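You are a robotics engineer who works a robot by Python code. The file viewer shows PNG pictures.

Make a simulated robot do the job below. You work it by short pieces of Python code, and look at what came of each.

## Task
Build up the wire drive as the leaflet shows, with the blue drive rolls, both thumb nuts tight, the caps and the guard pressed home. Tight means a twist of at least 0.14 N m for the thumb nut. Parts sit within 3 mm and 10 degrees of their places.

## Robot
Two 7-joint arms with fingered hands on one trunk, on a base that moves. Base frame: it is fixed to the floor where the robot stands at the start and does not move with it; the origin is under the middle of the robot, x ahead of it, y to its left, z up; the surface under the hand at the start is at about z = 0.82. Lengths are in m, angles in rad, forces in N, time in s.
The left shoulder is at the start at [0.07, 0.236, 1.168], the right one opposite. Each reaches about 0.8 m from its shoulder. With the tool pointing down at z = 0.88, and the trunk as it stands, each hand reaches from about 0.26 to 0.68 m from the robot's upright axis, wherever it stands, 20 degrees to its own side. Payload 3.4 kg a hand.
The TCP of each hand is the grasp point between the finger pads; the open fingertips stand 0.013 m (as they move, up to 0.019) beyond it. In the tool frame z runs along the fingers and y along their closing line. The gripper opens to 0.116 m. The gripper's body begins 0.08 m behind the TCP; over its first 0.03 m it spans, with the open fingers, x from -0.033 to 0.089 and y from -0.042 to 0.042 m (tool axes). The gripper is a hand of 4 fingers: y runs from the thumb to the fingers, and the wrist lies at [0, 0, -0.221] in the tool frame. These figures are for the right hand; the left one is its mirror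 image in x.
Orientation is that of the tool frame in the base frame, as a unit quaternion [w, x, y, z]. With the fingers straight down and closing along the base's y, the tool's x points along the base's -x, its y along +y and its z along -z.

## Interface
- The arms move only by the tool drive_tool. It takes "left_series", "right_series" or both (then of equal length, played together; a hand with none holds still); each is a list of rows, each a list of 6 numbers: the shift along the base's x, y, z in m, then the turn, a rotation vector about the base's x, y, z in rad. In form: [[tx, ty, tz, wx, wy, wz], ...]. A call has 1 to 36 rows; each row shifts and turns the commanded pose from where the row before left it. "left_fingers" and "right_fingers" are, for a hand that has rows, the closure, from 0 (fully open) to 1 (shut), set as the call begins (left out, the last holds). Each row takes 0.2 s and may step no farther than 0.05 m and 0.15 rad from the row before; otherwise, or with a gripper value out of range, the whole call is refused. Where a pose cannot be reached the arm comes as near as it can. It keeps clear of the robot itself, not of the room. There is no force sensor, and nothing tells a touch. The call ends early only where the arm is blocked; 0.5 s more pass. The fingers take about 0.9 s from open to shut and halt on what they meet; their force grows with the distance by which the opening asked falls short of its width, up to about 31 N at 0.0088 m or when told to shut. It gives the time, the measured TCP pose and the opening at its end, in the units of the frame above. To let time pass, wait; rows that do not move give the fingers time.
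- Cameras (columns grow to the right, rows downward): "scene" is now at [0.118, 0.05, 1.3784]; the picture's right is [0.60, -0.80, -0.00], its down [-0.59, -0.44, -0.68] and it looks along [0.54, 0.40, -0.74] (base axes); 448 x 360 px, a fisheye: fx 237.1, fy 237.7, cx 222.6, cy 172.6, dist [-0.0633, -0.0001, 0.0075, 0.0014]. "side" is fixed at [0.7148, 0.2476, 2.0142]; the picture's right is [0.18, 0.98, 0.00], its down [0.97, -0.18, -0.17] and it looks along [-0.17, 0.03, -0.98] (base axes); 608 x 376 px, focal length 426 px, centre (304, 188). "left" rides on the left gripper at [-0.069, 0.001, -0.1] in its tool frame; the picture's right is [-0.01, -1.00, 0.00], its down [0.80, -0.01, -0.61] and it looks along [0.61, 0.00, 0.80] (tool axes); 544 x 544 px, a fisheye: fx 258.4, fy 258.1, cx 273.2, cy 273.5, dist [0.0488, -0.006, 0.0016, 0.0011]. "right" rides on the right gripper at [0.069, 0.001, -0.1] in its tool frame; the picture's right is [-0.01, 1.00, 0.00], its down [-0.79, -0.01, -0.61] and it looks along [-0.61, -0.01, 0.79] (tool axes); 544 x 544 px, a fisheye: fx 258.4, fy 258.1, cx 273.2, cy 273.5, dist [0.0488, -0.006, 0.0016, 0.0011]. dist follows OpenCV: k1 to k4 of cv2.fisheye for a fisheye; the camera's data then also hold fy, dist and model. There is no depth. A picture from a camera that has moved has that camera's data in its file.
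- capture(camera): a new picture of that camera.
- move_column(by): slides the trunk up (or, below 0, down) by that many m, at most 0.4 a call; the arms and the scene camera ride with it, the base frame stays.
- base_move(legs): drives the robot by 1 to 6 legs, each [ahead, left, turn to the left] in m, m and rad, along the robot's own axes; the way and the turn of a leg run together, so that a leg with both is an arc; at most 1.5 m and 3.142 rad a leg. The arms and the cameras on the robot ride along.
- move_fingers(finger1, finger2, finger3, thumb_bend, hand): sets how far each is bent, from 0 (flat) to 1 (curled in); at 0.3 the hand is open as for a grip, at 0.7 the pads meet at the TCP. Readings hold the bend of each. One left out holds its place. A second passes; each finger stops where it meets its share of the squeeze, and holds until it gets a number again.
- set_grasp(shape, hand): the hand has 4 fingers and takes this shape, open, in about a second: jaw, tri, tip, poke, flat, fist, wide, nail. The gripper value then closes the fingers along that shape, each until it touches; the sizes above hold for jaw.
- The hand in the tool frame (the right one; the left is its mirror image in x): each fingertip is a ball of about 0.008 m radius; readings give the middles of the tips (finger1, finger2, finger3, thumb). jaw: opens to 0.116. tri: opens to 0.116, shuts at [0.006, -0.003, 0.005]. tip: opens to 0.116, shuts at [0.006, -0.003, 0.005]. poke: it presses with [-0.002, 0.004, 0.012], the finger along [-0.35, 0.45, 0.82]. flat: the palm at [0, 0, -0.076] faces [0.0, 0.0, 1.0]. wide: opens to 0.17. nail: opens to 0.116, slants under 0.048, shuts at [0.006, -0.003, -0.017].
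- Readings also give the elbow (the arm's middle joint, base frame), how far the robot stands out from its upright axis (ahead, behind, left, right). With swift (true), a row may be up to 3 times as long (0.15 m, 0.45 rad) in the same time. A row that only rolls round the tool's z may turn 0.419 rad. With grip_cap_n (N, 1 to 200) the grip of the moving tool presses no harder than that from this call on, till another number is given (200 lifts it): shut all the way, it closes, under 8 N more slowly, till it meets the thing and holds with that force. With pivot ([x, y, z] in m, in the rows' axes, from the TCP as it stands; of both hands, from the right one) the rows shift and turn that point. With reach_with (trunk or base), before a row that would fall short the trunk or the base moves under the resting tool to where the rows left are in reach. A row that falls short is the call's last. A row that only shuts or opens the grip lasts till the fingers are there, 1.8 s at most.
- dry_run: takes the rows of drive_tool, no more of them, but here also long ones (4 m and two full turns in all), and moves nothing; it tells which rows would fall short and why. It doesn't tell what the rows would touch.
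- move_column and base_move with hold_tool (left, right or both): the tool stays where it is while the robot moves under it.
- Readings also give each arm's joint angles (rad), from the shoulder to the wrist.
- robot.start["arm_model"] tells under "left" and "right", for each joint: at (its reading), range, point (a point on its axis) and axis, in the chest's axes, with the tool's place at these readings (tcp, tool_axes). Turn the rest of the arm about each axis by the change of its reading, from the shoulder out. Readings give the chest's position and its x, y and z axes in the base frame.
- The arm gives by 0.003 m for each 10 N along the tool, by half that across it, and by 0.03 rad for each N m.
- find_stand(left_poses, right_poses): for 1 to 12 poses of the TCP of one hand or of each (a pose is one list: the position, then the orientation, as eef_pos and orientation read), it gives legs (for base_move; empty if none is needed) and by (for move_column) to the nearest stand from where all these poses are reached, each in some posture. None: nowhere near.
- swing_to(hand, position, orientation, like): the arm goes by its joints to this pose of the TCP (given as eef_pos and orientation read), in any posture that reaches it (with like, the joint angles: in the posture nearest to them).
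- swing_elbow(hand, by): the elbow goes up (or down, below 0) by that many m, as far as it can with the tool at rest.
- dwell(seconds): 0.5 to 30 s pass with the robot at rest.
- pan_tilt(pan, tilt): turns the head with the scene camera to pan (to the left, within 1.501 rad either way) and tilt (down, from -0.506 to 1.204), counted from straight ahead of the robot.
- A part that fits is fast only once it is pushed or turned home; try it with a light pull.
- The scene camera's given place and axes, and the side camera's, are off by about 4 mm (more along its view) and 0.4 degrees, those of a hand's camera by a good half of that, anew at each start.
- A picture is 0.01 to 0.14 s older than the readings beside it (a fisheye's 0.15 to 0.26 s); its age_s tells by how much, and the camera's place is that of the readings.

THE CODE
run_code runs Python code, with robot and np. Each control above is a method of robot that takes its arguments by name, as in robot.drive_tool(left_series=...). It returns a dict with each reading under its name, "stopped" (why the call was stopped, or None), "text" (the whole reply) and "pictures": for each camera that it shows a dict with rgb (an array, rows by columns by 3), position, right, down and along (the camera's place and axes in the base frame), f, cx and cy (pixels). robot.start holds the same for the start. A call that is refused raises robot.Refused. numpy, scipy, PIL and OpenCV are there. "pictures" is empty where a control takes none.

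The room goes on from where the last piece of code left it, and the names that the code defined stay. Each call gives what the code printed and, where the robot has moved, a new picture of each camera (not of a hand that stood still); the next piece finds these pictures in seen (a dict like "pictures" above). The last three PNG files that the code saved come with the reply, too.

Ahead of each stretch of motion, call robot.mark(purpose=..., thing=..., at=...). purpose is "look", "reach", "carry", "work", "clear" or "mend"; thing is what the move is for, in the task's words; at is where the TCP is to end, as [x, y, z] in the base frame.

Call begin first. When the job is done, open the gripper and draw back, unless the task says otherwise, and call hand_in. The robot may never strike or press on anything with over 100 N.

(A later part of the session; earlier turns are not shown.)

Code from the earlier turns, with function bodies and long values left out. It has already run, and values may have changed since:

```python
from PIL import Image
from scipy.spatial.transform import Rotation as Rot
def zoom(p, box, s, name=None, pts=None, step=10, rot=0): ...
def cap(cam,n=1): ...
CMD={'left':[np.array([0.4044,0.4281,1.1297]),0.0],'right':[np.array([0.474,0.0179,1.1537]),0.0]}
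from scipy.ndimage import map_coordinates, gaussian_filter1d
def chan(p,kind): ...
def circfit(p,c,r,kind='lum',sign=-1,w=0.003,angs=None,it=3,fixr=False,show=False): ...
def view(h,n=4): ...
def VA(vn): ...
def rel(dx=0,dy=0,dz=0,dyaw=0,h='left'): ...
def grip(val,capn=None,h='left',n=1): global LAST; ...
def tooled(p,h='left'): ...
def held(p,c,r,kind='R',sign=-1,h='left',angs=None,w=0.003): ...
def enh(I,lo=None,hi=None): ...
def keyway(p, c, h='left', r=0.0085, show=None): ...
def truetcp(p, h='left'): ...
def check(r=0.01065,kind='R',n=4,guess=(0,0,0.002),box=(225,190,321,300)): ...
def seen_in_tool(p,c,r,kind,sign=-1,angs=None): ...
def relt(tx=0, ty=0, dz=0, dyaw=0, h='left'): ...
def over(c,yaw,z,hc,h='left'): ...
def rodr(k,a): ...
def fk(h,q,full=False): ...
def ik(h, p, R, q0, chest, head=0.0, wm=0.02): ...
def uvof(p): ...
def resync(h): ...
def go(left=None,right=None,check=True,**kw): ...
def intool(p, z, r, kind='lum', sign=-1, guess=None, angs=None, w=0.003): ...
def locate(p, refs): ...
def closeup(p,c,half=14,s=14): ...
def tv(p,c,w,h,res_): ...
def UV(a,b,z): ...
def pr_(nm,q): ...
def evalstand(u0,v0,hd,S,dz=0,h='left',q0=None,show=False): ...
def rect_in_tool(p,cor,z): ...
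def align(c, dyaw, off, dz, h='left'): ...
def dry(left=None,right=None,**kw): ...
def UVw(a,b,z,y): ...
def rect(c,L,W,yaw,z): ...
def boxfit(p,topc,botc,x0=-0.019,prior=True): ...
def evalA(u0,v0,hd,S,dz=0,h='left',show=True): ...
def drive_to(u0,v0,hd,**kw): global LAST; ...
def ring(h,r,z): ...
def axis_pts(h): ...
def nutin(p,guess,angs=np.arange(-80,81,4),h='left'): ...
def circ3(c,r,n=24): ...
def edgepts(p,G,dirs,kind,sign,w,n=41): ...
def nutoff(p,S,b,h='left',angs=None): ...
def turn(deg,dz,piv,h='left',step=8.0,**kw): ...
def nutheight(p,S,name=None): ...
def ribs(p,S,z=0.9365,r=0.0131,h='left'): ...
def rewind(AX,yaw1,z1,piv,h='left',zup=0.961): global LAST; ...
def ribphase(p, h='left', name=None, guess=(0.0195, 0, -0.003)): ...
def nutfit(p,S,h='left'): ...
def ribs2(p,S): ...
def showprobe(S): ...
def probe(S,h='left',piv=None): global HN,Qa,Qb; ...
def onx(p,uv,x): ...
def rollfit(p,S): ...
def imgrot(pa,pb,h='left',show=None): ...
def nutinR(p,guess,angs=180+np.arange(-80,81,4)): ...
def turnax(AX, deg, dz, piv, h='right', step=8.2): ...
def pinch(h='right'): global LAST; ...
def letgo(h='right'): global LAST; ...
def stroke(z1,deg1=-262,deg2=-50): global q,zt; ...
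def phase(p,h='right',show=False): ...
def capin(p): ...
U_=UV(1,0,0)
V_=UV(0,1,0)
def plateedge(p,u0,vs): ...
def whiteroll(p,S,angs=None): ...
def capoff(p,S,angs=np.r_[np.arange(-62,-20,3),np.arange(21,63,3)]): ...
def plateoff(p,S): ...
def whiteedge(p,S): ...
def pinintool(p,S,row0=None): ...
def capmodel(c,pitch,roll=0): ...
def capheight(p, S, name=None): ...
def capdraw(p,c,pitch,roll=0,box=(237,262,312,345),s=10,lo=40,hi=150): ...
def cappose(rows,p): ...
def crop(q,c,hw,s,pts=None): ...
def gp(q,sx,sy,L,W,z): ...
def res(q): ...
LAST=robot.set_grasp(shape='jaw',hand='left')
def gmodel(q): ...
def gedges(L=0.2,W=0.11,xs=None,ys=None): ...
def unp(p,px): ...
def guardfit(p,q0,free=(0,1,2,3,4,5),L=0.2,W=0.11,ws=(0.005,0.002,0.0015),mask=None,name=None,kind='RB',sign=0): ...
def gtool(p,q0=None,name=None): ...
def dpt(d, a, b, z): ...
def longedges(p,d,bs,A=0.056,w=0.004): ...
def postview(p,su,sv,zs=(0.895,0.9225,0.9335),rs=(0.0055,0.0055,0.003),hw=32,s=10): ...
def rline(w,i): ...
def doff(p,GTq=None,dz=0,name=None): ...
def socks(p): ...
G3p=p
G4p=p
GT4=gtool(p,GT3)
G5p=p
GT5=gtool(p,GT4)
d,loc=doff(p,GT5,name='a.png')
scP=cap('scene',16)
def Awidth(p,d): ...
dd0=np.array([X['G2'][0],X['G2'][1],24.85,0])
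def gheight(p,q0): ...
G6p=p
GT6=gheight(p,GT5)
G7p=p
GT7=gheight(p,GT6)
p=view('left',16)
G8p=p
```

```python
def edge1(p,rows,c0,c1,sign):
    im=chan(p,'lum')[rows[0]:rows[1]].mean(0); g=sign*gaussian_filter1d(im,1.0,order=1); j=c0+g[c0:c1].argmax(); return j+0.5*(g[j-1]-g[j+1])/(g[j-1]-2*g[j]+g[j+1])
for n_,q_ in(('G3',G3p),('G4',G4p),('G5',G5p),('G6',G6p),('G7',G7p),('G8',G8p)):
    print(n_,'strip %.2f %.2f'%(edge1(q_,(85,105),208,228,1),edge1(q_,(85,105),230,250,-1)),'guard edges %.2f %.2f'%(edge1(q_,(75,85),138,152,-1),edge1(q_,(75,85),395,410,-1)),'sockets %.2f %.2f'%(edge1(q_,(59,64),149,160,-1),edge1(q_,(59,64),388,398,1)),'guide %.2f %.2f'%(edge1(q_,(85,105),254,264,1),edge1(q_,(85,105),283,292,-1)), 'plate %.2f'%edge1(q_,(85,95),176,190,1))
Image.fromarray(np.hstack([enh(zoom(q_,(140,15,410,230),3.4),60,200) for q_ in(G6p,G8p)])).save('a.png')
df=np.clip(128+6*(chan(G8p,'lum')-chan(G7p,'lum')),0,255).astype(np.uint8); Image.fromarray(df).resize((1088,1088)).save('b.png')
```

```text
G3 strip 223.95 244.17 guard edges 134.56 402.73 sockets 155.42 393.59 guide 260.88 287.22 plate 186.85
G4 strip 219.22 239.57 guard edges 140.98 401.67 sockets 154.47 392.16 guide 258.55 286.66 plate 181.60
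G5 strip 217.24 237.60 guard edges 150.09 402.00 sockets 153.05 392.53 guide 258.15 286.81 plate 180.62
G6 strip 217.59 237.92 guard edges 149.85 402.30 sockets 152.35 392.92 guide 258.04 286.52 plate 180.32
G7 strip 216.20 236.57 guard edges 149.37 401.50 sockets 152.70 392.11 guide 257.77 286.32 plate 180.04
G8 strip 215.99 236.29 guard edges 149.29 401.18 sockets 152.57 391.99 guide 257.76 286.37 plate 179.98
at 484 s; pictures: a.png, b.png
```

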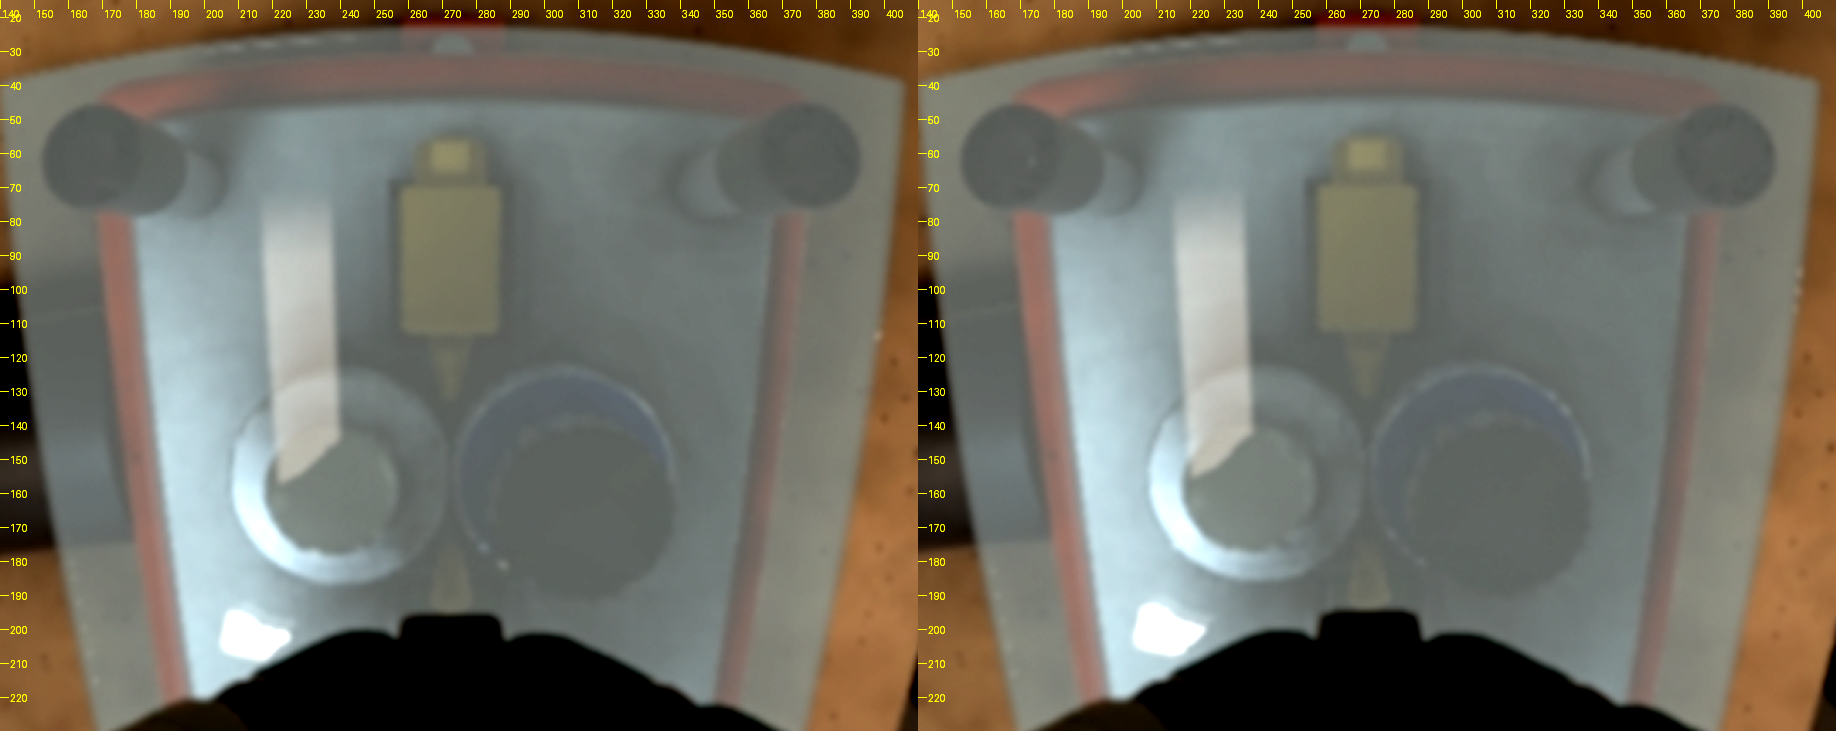

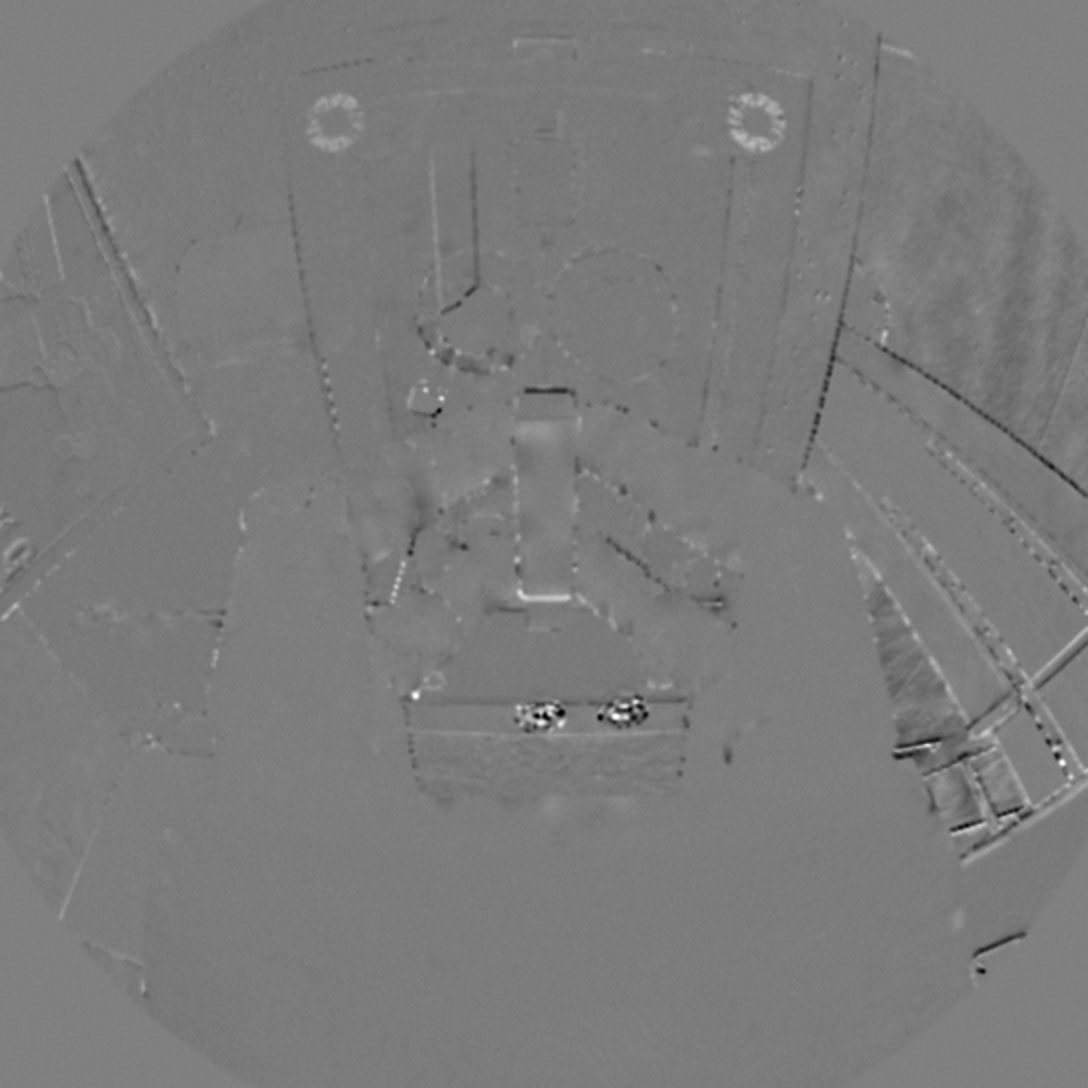

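```python
e_=UVw(0.50,0.14,1.03,-50)
robot.mark(purpose='clear',thing='guard',at=[float(e_[0]),float(e_[1]),1.03])
grip(0.7)
c=CMD['left'][0]
go(left=[(c[0],c[1],1.005,-66),UVw(0.475,0.0,1.03,-60),e_],lf=0.0,vmax=0.03,smooth=0.6)
scF=cap('scene',16); sdF=cap('side',16)
Image.fromarray(np.hstack([np.asarray(zoom(scF,(245,205,365,300),8)),np.asarray(zoom(sdF,(185,125,300,220),8))])).save('a.png')
```

```text
left t 484.8 pos [0.4435 0.1231 0.9673] err mm [ 0.3 -0.2  0.8] yaw -65.9 (cmd -66.0) tilt [-0.6  0.4] w 0.0353 stopped None
   tips [[-0.0194, 0.025, 0.0055], [0.0186, 0.0243, 0.0039], [0.0181, -0.0254, 0.0044], [-0.0189, -0.0257, 0.0052]] bend [0.58, 0.58, 0.58, 0.58] q [1.47, 0.374, -1.412, 1.895, -1.618, 1.723, -1.215] chest z 1.1693
left t 487.6 pos [0.3937 0.3381 1.0293] err mm [-1.1  0.8 -0.7] yaw -50.1 (cmd -50.0) tilt [-0.1  0. ] w 0.1157 stopped None
   tips [[-0.0189, 0.0662, 0.0053], [0.0184, 0.0664, 0.0039], [0.0192, -0.0674, 0.0039], [-0.0187, -0.0657, 0.0052]] bend [0.3, 0.3, 0.3, 0.3] q [1.524, 1.229, -1.204, 2.356, -1.349, 1.808, -1.299] chest z 1.1711
at 488 s; pictures: scene, left, side, a.png
```

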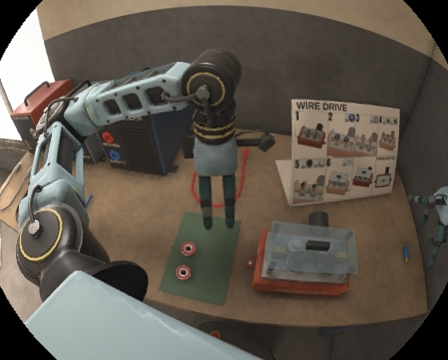

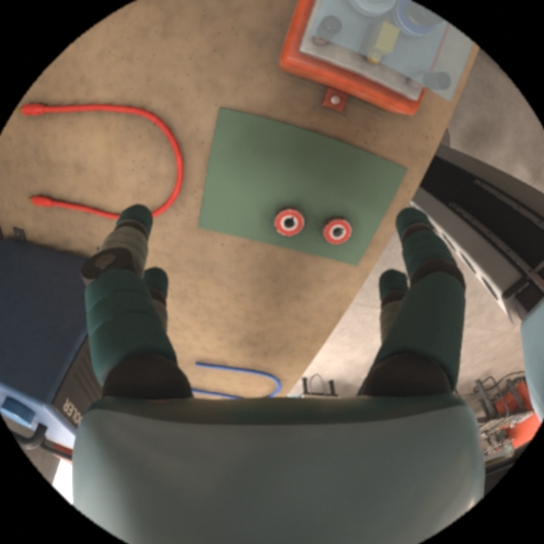

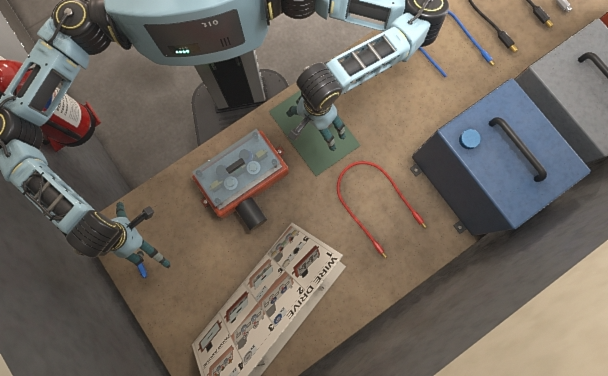

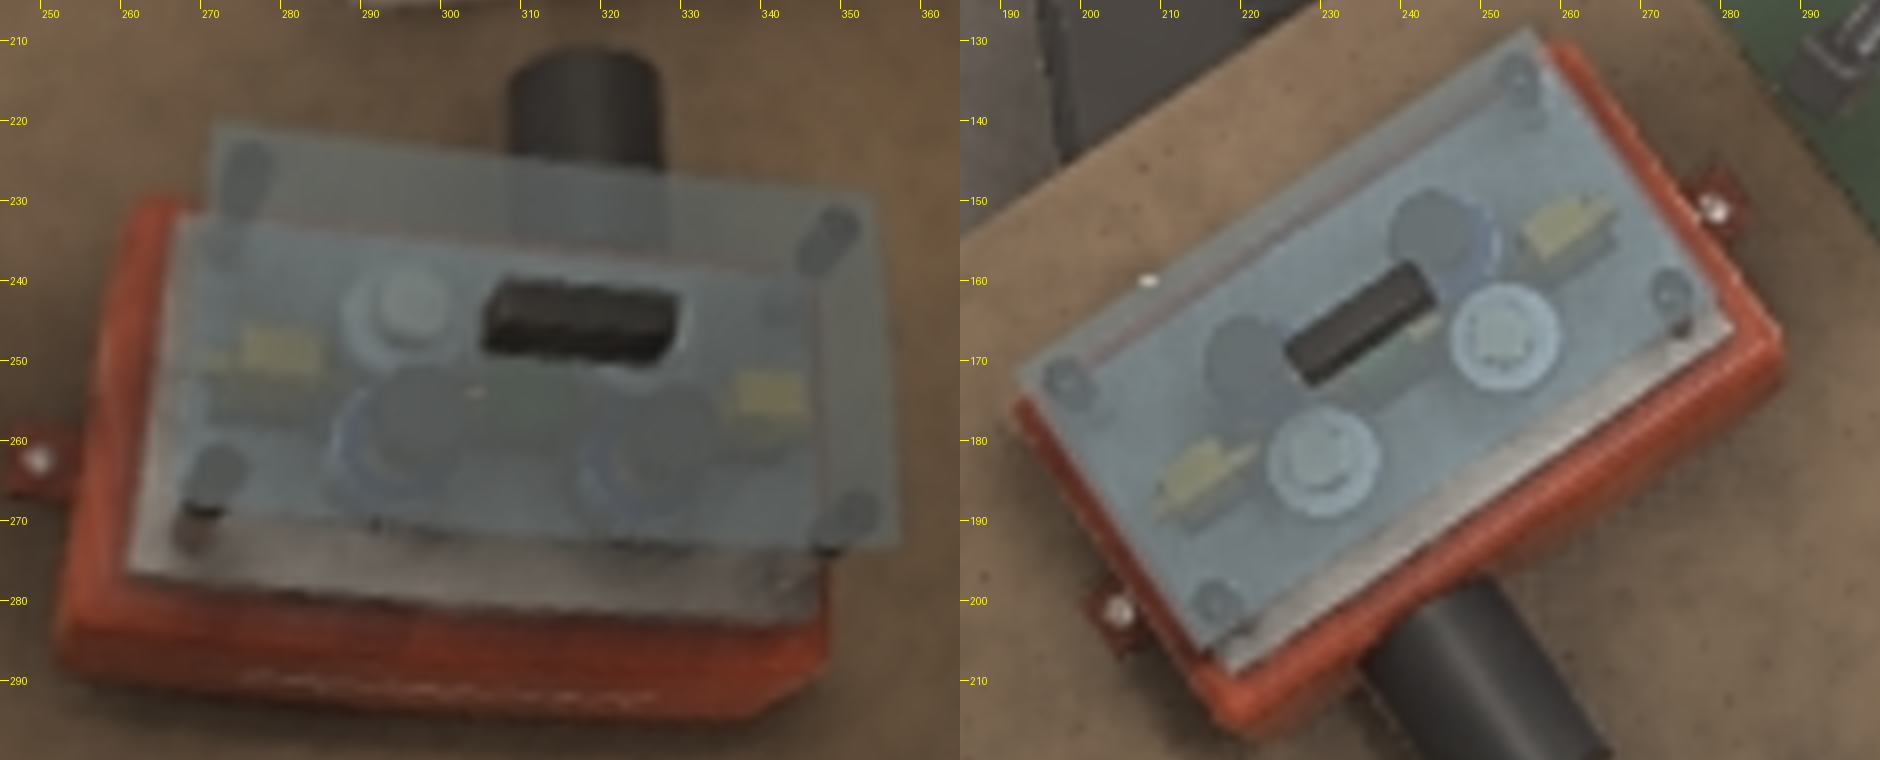

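```python
p=view('left',16)
Image.fromarray(enh(zoom(p,(275,0,485,120),8),40,200)).save('a.png')
s0=np.asarray(robot.start['pictures']['side']['rgb']); s1=sdF['rgb']
Image.fromarray(np.vstack([s0,s1])).resize((1216,1504),Image.BICUBIC).save('b.png')
Image.fromarray(np.vstack([enh(zoom(q_,(245,215,365,295),9),30,170) for q_ in(scP,scF)])).save('c.png')
```

```text
at 488 s; pictures: a.png, b.png, c.png
```

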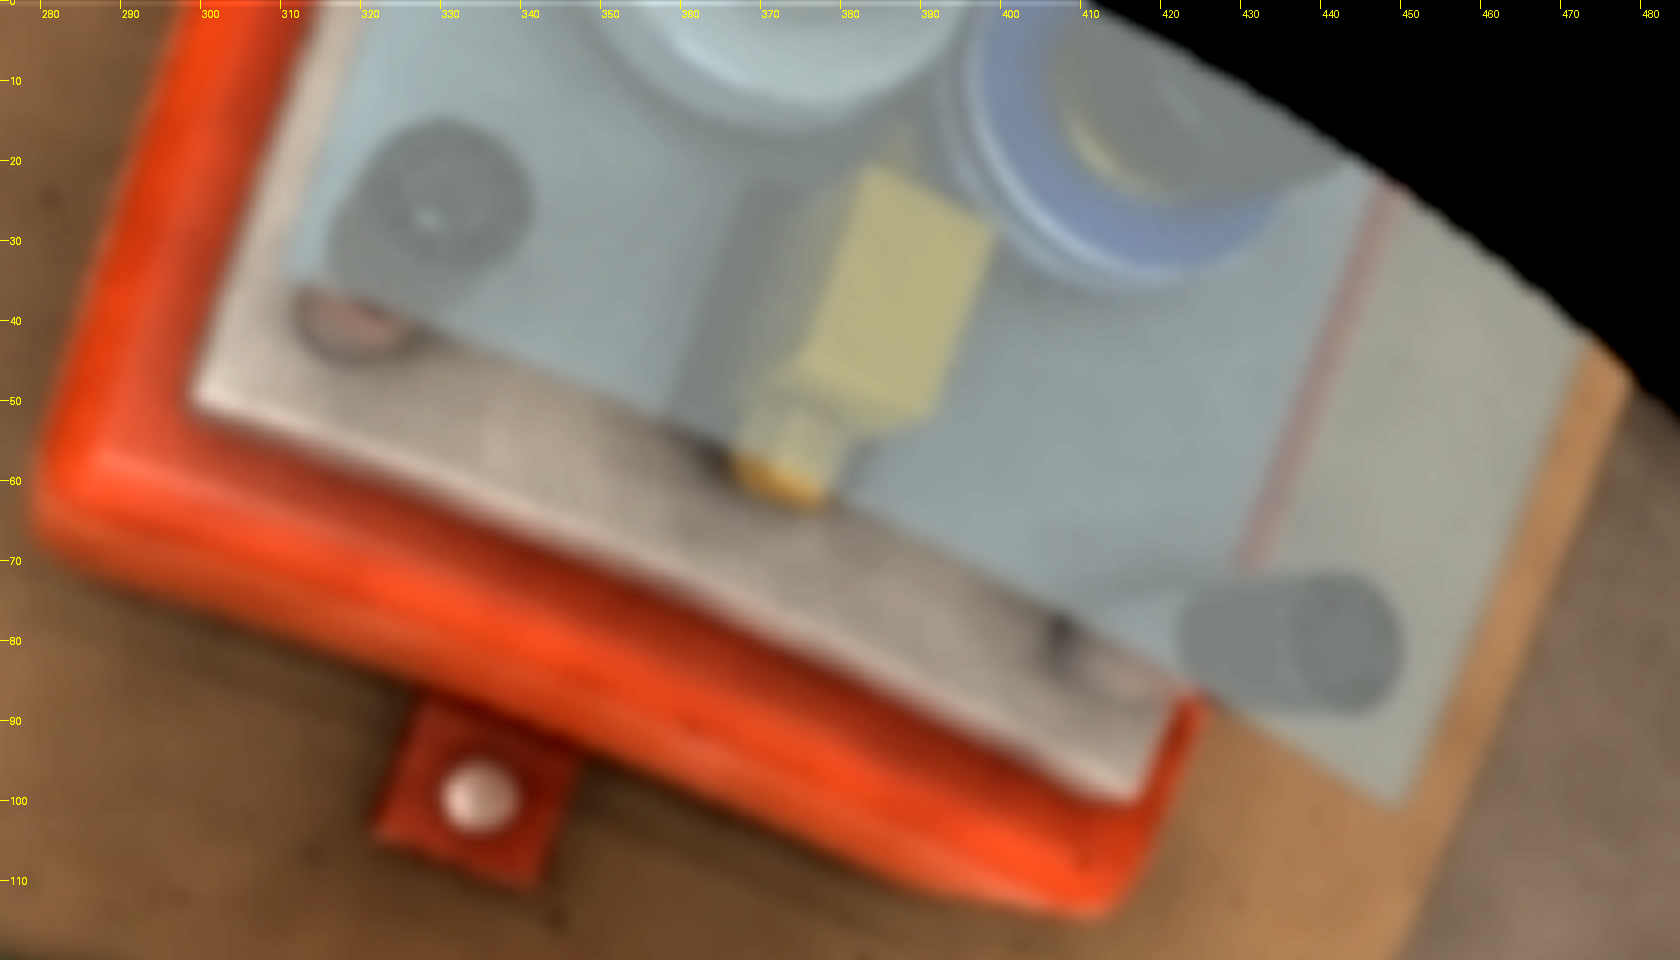

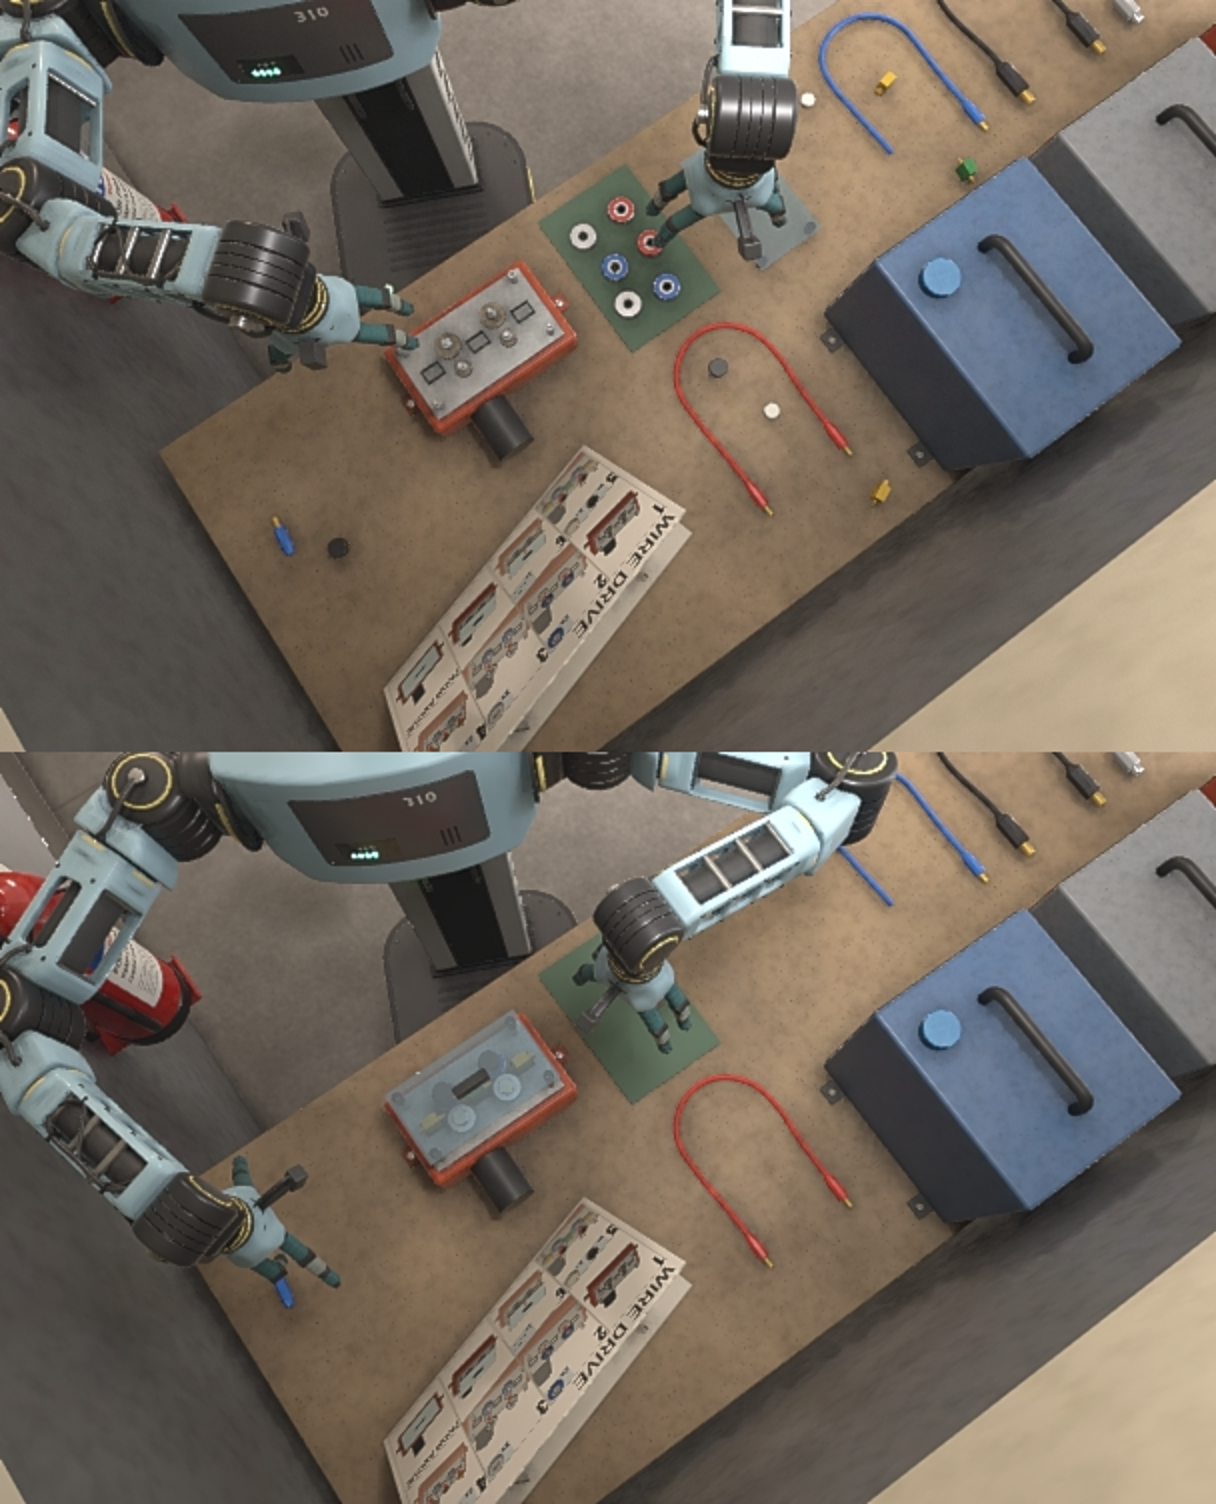

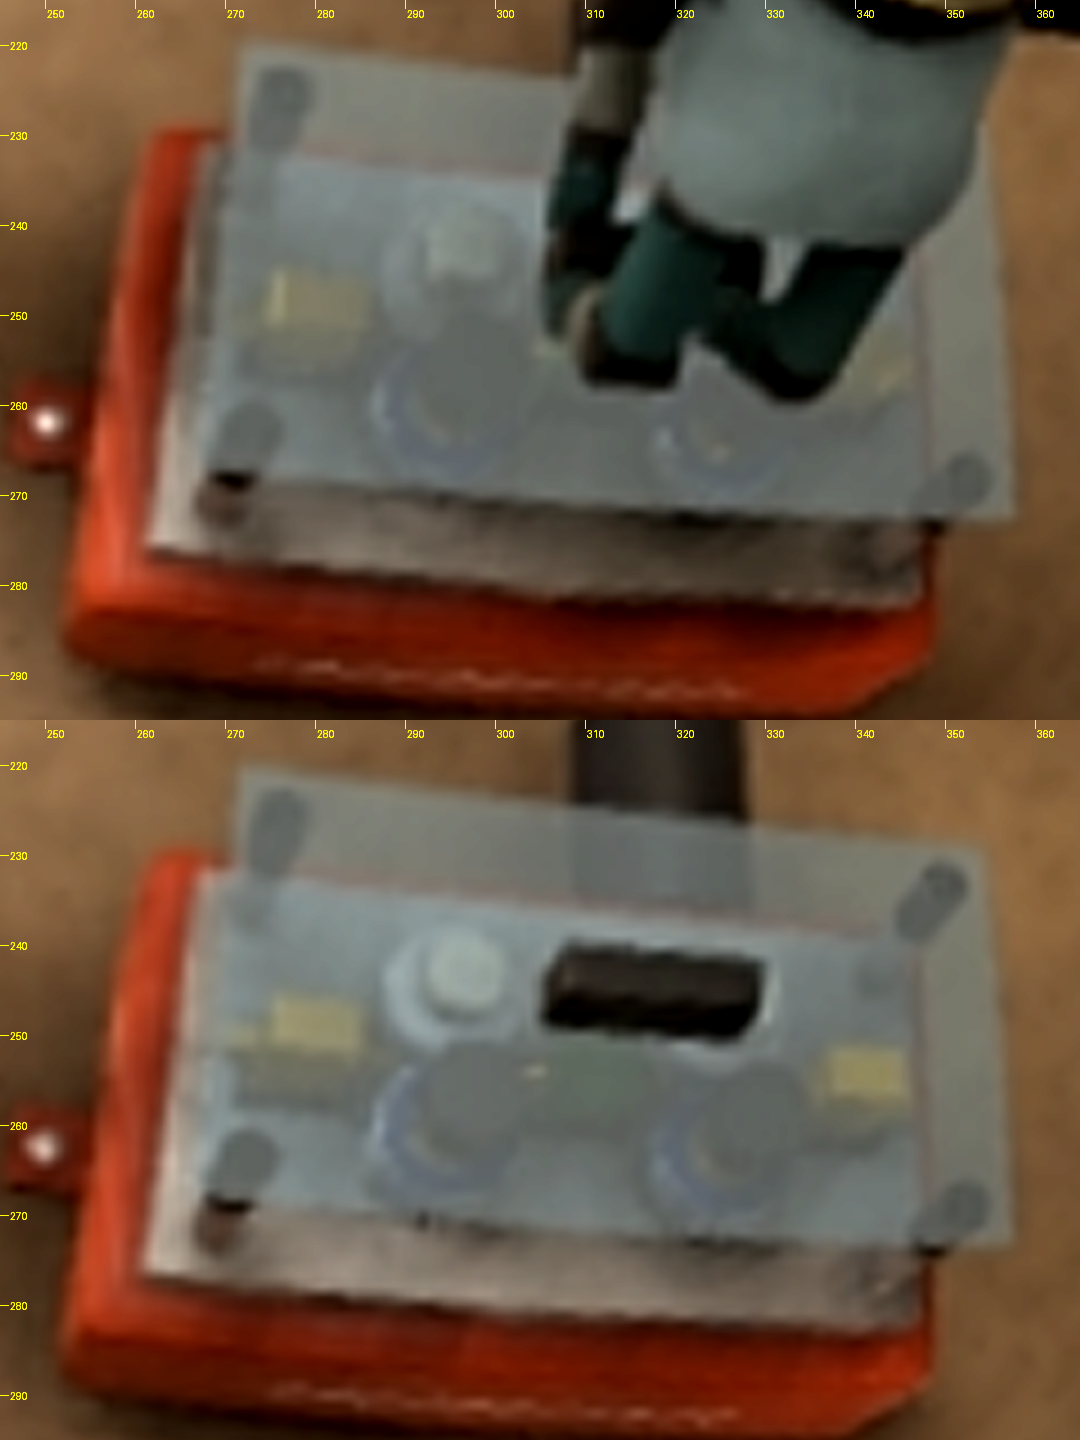

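Request:
hand_in()

```text
Handed in.
```

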